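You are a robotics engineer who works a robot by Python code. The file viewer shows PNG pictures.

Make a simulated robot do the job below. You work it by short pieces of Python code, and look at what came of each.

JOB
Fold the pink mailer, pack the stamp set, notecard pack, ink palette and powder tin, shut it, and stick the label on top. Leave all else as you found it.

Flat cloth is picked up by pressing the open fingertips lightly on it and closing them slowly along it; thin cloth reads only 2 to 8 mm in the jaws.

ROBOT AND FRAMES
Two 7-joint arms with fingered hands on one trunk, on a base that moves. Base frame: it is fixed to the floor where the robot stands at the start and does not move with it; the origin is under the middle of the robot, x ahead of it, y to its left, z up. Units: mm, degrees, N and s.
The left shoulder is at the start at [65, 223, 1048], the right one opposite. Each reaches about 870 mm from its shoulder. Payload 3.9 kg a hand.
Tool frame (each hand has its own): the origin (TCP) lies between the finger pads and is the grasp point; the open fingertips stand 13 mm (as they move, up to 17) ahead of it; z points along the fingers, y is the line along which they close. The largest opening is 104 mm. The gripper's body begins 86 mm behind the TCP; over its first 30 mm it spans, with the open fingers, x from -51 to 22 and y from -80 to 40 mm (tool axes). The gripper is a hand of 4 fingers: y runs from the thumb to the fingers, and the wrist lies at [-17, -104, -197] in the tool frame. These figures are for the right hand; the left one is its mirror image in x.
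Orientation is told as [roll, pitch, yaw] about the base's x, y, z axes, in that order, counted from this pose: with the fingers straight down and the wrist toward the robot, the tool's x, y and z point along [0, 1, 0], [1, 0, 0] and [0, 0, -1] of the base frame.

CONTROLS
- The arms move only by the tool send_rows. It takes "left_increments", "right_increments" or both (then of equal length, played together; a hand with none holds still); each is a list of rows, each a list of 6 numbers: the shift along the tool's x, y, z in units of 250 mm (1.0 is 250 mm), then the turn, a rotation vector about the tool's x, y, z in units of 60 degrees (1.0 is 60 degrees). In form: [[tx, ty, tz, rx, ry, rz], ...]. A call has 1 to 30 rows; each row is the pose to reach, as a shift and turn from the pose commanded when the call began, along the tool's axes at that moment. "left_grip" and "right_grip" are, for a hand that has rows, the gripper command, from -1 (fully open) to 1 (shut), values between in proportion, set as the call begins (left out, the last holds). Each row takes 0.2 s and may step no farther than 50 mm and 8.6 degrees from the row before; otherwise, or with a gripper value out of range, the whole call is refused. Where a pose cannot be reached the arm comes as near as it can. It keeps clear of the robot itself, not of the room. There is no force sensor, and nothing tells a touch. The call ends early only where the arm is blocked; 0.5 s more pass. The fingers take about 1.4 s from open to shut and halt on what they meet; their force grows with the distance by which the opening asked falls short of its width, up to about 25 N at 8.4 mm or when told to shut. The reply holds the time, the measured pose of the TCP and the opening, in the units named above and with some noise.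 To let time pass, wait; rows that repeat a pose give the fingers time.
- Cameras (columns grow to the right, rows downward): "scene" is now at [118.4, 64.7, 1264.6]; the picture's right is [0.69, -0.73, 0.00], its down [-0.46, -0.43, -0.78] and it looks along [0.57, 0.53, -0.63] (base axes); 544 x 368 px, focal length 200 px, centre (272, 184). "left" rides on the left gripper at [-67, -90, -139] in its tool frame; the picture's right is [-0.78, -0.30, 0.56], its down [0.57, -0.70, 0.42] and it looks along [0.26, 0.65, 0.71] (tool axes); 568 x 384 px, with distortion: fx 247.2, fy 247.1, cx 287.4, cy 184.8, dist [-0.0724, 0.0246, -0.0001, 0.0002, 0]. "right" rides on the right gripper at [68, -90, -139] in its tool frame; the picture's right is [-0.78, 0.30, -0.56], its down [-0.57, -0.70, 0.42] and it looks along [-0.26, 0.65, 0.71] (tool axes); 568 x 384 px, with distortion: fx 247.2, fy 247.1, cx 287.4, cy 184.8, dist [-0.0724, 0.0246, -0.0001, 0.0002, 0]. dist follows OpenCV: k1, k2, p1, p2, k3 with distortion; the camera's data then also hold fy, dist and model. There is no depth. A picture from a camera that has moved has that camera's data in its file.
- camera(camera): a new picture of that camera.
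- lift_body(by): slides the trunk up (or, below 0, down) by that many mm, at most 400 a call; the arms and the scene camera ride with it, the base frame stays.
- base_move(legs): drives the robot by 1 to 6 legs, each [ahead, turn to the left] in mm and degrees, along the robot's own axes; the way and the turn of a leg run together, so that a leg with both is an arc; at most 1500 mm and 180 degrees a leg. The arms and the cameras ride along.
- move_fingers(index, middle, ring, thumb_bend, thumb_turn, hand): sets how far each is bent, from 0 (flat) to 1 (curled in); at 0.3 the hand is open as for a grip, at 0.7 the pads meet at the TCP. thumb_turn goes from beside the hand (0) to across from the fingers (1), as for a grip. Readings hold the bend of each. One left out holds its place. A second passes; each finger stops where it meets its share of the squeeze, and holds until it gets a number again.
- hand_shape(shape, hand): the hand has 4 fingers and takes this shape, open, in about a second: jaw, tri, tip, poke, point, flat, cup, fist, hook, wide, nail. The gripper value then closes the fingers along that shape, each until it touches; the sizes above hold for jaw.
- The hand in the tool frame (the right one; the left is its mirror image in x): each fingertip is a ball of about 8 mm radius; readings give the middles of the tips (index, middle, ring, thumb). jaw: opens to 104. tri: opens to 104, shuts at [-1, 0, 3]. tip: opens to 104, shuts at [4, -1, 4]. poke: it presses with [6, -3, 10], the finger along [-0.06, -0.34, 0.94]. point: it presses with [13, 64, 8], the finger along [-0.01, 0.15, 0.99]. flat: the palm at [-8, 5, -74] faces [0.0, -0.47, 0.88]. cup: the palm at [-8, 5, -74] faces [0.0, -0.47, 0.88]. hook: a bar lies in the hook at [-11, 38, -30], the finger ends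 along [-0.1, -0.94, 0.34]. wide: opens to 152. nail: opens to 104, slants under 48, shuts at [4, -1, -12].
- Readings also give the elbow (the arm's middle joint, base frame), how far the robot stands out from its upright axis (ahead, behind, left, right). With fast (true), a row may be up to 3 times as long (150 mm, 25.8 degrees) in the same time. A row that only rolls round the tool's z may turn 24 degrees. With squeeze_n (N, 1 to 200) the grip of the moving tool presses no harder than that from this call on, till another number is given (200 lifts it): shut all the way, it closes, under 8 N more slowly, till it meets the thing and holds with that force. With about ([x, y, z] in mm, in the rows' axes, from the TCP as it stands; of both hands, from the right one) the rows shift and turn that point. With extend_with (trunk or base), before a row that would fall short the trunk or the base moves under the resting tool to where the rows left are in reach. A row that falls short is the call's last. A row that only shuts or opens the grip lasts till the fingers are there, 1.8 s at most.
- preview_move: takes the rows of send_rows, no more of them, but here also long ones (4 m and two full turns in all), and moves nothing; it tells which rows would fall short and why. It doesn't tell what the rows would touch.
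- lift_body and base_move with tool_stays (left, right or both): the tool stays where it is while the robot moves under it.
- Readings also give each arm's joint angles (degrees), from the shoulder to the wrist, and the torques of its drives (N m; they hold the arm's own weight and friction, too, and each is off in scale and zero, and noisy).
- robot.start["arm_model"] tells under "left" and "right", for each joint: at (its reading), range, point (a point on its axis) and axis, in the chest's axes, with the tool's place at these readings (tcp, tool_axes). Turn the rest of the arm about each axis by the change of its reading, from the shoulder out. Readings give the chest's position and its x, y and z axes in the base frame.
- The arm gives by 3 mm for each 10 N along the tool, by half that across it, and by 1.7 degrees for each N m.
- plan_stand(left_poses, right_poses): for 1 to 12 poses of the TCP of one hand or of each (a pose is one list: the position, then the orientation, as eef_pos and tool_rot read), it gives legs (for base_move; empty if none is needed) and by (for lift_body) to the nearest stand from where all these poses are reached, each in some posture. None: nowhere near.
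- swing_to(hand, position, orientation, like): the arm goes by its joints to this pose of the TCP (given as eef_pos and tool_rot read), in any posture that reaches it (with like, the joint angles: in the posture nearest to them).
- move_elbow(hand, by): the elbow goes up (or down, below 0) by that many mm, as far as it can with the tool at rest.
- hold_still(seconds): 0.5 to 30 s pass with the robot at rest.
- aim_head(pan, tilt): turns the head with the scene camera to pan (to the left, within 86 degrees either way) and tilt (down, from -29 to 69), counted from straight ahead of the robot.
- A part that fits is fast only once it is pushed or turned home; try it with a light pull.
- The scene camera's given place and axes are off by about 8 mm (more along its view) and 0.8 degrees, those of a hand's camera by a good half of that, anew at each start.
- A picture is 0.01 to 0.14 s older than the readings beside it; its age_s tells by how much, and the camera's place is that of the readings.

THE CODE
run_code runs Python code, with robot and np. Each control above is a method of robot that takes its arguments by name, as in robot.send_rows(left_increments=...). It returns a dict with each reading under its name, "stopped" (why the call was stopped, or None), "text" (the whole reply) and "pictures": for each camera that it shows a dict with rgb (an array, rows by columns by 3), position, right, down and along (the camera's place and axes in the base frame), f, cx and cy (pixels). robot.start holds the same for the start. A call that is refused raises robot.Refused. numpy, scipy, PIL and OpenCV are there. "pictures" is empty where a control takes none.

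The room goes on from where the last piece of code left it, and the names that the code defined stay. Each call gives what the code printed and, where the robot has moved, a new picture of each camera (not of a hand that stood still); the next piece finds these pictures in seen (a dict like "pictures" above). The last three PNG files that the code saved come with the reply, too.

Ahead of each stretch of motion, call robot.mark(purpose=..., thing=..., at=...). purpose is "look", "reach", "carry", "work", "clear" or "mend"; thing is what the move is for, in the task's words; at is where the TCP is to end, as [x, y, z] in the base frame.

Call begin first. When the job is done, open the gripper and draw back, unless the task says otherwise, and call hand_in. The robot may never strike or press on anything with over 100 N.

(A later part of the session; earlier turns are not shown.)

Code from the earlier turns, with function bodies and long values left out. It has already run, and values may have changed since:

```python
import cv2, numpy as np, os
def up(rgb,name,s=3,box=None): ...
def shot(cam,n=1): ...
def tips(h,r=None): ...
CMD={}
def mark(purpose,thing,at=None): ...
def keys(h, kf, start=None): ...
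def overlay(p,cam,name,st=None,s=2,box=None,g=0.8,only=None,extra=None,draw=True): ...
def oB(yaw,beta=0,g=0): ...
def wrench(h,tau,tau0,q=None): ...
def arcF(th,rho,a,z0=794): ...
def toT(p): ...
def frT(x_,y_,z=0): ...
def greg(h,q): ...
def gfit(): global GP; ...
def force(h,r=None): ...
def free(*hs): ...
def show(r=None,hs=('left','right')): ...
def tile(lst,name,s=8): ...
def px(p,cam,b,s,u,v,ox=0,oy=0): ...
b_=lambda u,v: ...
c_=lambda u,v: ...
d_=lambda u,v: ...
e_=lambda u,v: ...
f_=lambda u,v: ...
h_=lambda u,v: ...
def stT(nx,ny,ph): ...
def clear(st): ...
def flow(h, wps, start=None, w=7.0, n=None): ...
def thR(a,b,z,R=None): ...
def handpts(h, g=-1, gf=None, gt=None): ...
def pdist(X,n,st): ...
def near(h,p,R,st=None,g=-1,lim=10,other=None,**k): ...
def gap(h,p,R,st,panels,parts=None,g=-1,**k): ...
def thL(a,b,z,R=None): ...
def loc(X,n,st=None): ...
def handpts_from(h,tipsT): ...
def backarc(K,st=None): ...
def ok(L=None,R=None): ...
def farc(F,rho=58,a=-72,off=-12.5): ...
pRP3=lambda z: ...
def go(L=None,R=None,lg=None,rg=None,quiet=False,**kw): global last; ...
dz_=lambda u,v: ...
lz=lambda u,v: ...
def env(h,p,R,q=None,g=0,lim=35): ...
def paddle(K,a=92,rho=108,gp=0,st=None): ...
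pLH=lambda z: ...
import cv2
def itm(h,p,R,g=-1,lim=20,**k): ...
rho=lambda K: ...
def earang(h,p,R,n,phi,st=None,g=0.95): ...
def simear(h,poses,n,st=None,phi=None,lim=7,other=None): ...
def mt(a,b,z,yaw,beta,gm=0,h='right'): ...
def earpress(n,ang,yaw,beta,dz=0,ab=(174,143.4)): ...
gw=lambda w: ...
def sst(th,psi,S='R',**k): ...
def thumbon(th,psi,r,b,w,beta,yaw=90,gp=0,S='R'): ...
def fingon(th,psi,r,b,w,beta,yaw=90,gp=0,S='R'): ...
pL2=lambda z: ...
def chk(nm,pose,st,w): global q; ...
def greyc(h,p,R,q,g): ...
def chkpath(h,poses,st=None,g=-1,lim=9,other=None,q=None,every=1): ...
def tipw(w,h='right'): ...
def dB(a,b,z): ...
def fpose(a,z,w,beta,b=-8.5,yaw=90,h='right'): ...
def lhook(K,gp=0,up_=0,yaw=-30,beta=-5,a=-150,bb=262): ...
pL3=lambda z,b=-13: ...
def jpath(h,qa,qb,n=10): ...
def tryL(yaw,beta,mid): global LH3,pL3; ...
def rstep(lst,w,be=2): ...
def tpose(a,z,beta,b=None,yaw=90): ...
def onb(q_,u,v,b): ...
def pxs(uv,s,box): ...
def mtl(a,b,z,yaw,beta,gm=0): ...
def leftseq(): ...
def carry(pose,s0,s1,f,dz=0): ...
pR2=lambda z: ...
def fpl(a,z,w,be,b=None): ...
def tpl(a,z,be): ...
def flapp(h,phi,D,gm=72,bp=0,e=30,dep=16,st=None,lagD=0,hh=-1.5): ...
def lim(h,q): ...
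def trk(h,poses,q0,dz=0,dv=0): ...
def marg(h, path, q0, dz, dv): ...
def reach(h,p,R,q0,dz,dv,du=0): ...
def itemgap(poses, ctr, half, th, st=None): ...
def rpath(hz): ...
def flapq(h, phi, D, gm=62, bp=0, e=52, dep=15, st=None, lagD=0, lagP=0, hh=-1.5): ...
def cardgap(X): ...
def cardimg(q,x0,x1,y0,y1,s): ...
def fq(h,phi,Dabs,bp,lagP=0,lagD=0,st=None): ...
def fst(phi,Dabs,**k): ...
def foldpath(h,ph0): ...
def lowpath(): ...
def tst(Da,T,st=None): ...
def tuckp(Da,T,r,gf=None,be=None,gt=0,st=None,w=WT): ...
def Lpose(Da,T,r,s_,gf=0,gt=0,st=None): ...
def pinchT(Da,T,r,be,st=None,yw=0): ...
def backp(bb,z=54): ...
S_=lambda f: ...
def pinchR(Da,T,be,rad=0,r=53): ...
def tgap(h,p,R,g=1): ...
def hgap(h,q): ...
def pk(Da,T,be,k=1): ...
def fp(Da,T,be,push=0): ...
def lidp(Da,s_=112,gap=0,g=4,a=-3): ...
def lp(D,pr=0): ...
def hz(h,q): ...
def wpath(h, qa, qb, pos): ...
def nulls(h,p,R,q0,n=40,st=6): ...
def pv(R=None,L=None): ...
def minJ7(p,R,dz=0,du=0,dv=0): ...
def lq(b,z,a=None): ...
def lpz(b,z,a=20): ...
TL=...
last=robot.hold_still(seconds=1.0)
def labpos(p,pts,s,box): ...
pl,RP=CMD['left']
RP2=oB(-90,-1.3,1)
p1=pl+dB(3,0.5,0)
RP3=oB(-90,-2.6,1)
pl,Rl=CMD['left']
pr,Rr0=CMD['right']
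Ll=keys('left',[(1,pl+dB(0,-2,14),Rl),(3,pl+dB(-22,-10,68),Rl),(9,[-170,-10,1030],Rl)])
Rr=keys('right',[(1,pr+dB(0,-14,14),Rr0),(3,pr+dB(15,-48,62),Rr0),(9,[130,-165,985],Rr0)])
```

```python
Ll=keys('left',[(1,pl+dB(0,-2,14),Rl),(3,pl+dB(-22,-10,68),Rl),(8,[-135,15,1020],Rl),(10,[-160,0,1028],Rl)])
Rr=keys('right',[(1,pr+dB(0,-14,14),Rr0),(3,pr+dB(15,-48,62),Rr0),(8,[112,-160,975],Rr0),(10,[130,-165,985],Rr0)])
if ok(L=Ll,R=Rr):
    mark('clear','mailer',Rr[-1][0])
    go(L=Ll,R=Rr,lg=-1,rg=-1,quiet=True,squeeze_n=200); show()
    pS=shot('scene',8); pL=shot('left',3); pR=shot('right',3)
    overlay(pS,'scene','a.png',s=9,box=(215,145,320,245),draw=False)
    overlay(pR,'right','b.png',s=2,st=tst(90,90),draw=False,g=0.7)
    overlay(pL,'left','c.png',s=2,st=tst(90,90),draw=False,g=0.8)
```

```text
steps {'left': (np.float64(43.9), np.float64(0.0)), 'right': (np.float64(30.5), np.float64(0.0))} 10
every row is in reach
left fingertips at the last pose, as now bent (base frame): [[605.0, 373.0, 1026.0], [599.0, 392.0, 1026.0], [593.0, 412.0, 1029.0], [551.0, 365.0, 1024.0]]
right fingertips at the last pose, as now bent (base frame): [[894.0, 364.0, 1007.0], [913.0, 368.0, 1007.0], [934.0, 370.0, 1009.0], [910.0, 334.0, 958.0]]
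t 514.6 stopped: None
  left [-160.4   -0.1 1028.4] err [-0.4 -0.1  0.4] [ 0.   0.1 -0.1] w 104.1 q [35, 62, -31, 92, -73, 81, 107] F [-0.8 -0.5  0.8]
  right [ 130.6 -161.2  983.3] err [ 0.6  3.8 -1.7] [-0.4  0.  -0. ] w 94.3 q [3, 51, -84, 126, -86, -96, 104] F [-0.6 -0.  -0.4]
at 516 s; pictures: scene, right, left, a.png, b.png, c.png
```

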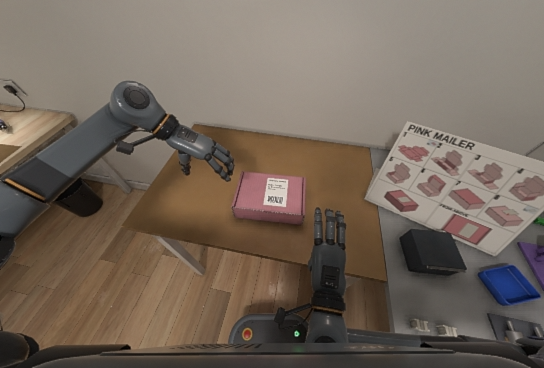

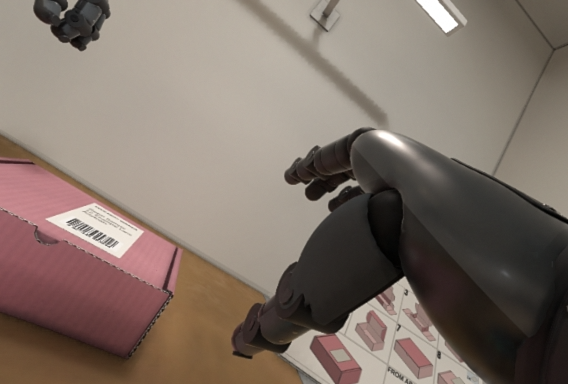

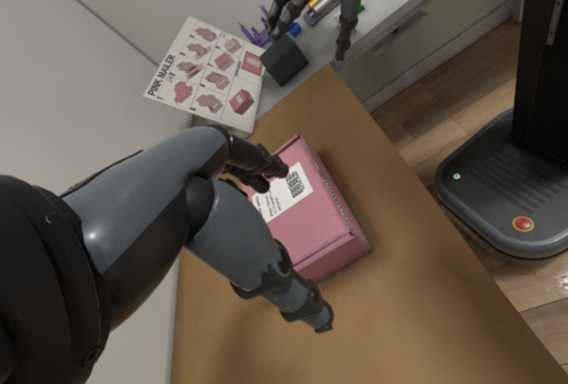

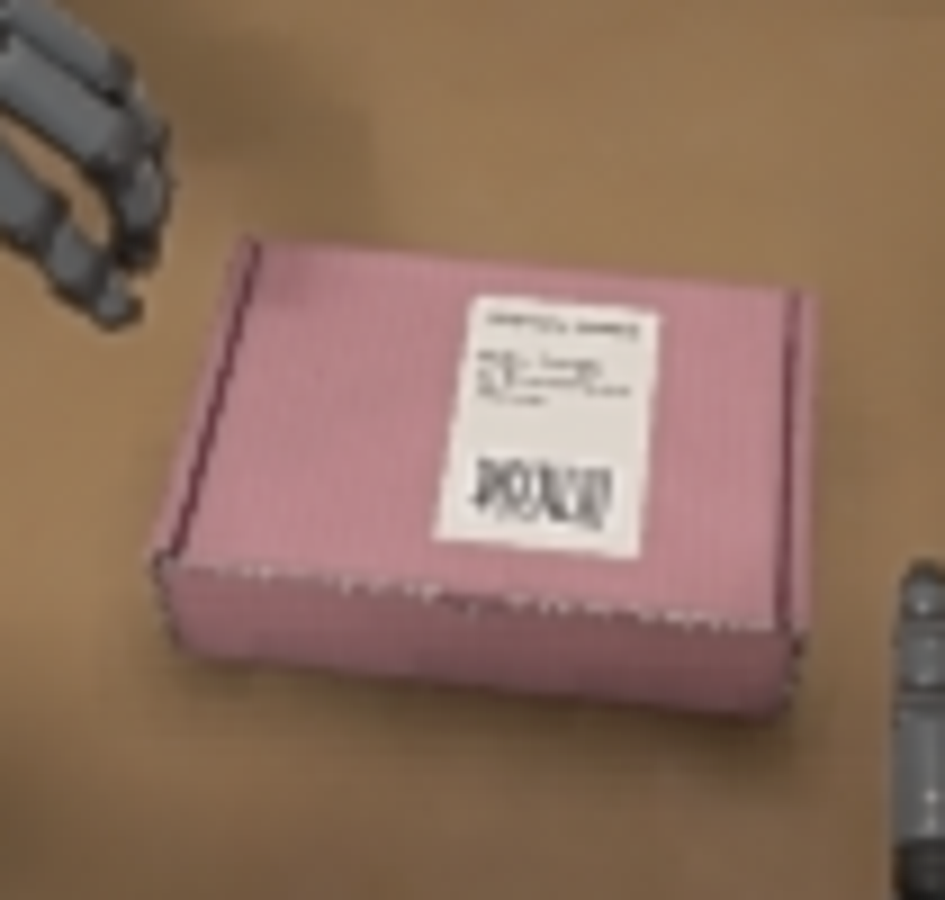

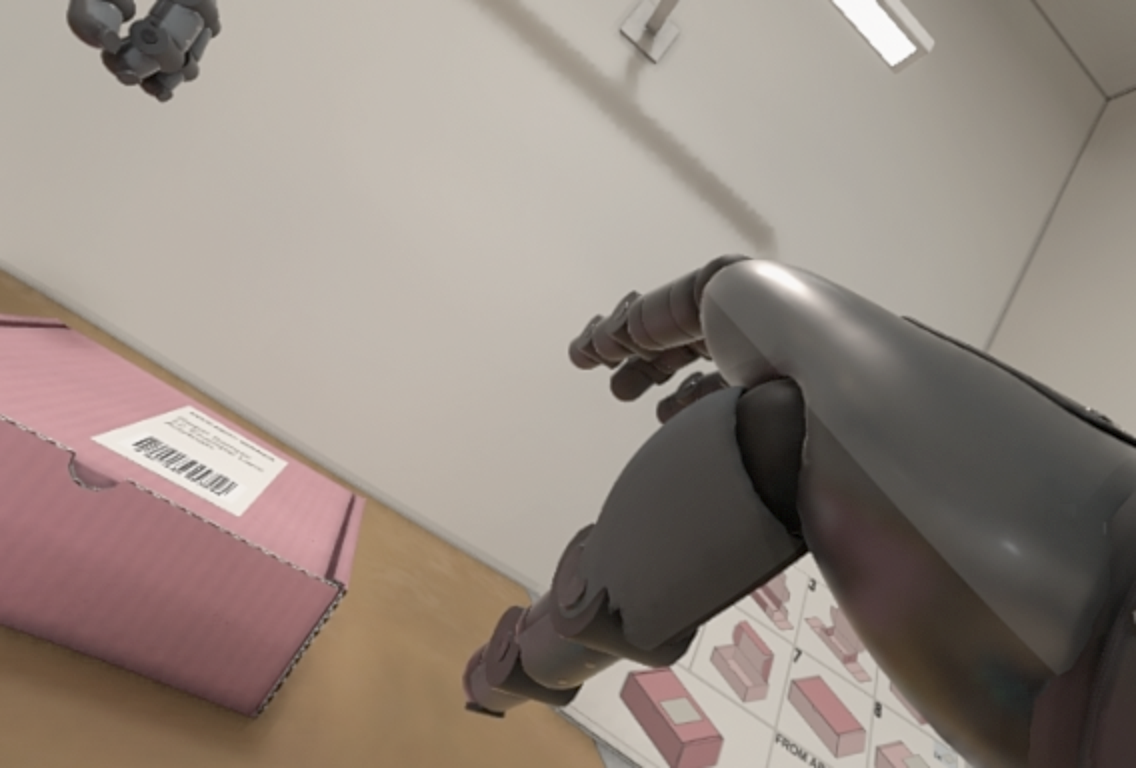

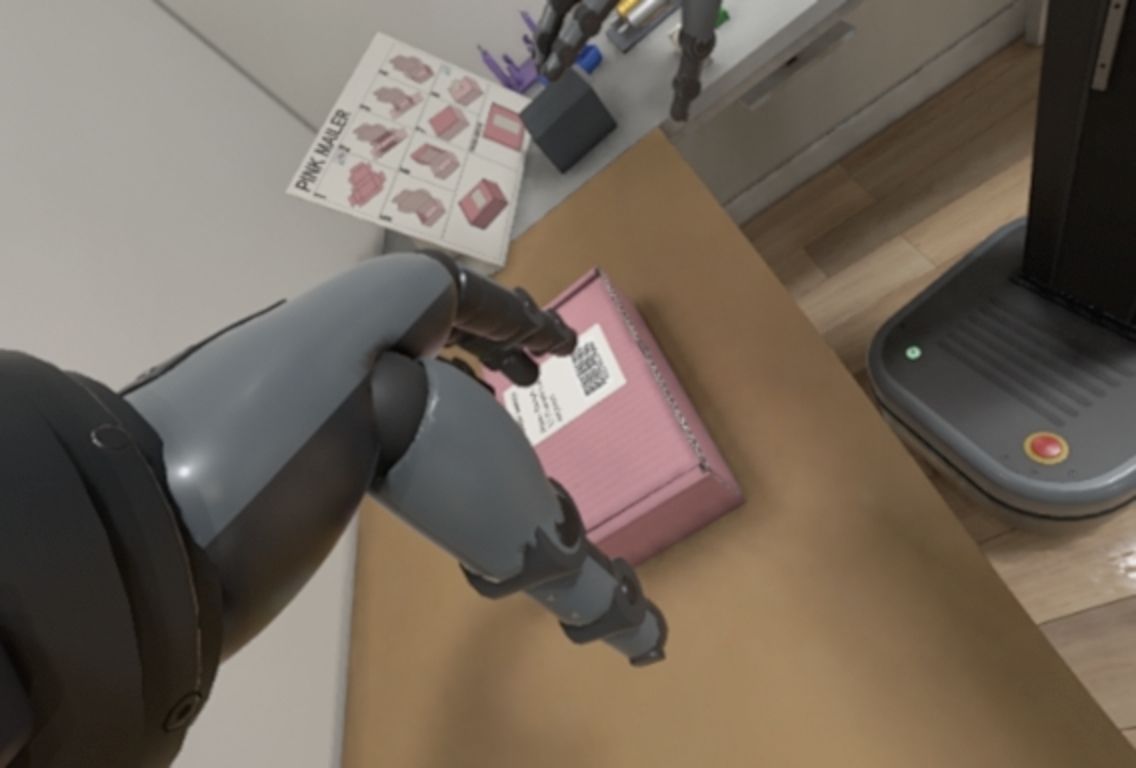

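```python
last=robot.hold_still(seconds=4); pR2=shot('right',3); pS2=shot('scene',6)
a=pR['rgb'][150:370,0:190].mean(2); b=pR2['rgb'][150:370,0:190].mean(2)
print('shift px',cv2.phaseCorrelate(a,b)[0],'mean diff',np.abs(a-b).mean().round(2))
overlay(pR2,'right','b.png',s=5,box=(0,150,200,370),st=tst(90,90),only=['D'],g=0.7)
up(pS2['rgb'],'a.png',2,(0,0,544,368))
```

```text
shift px (-0.019108230626216027, 0.4787832751487855) mean diff 1.03
at 523 s; pictures: scene, b.png, a.png
```

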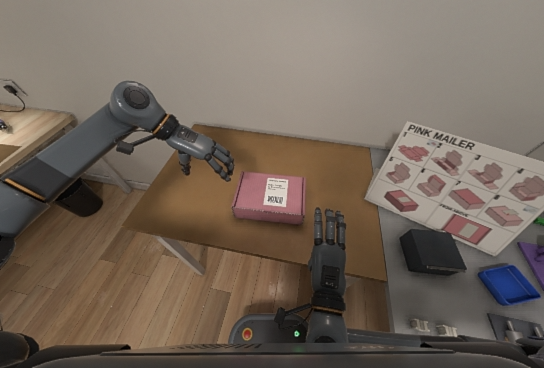

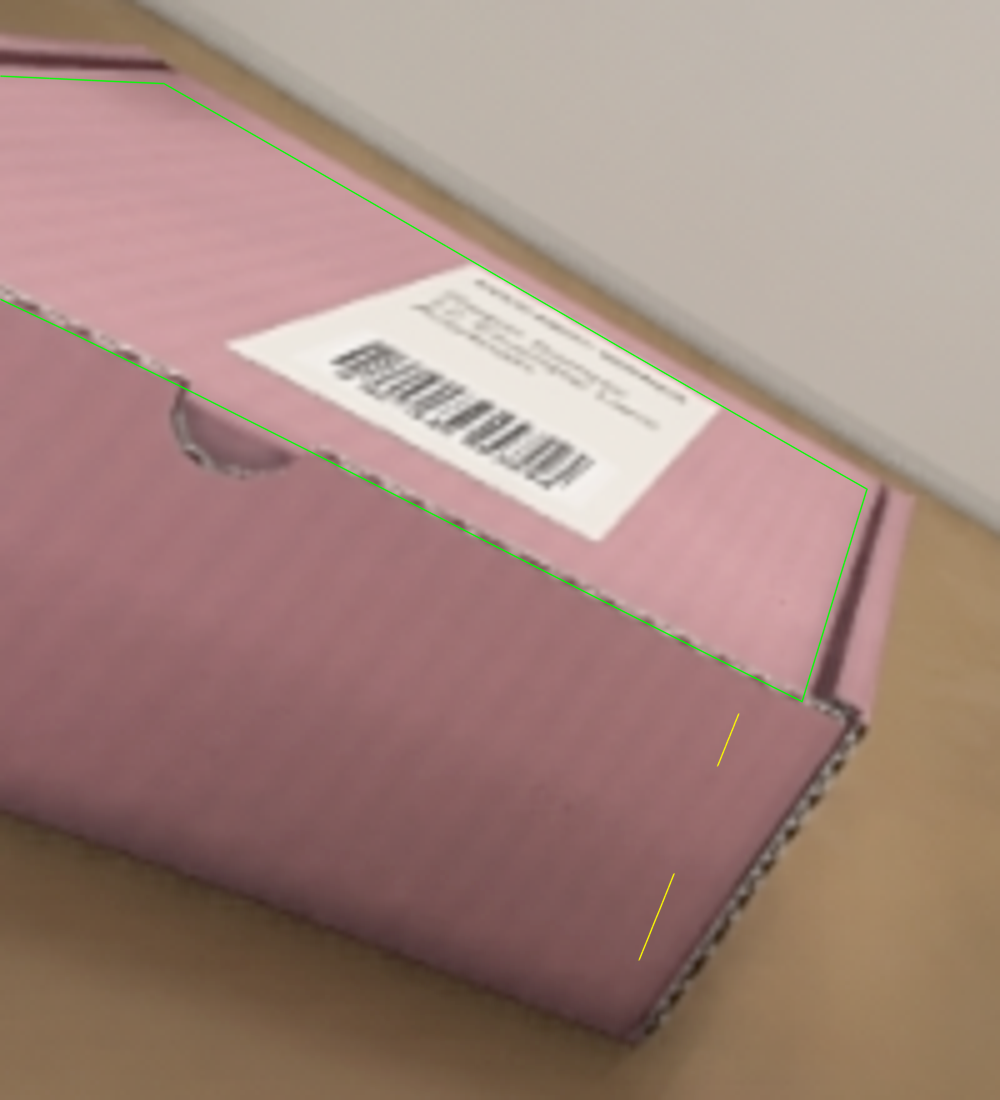

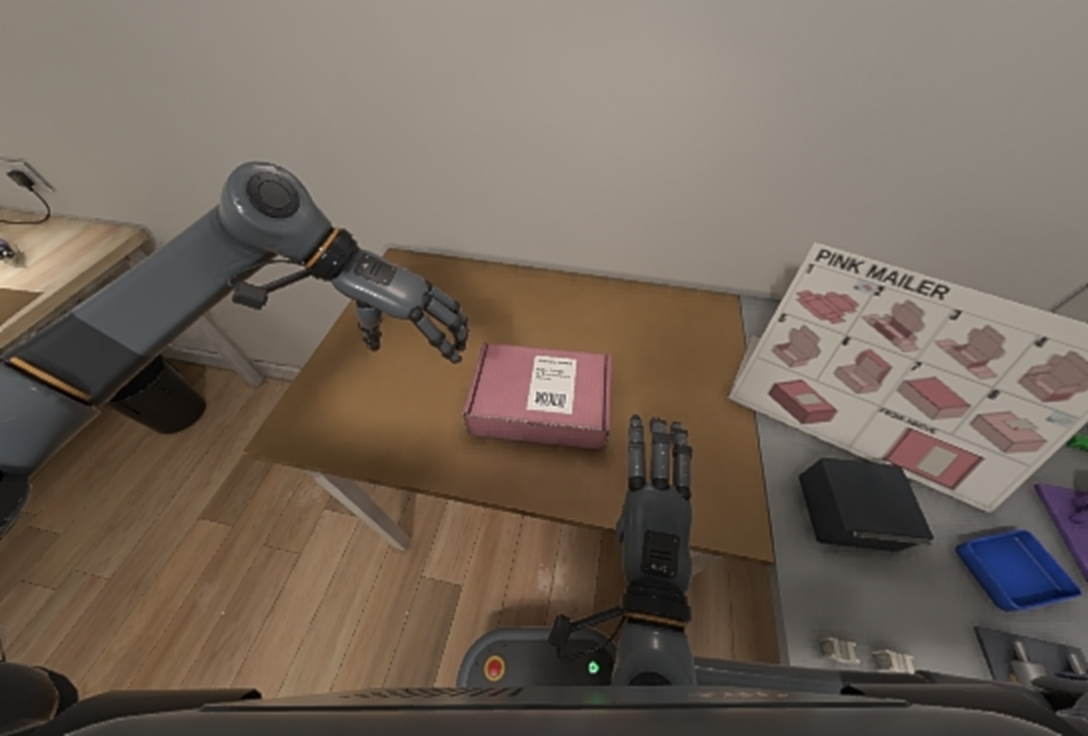

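Request:
hand_in()

```text
Handed in.
```

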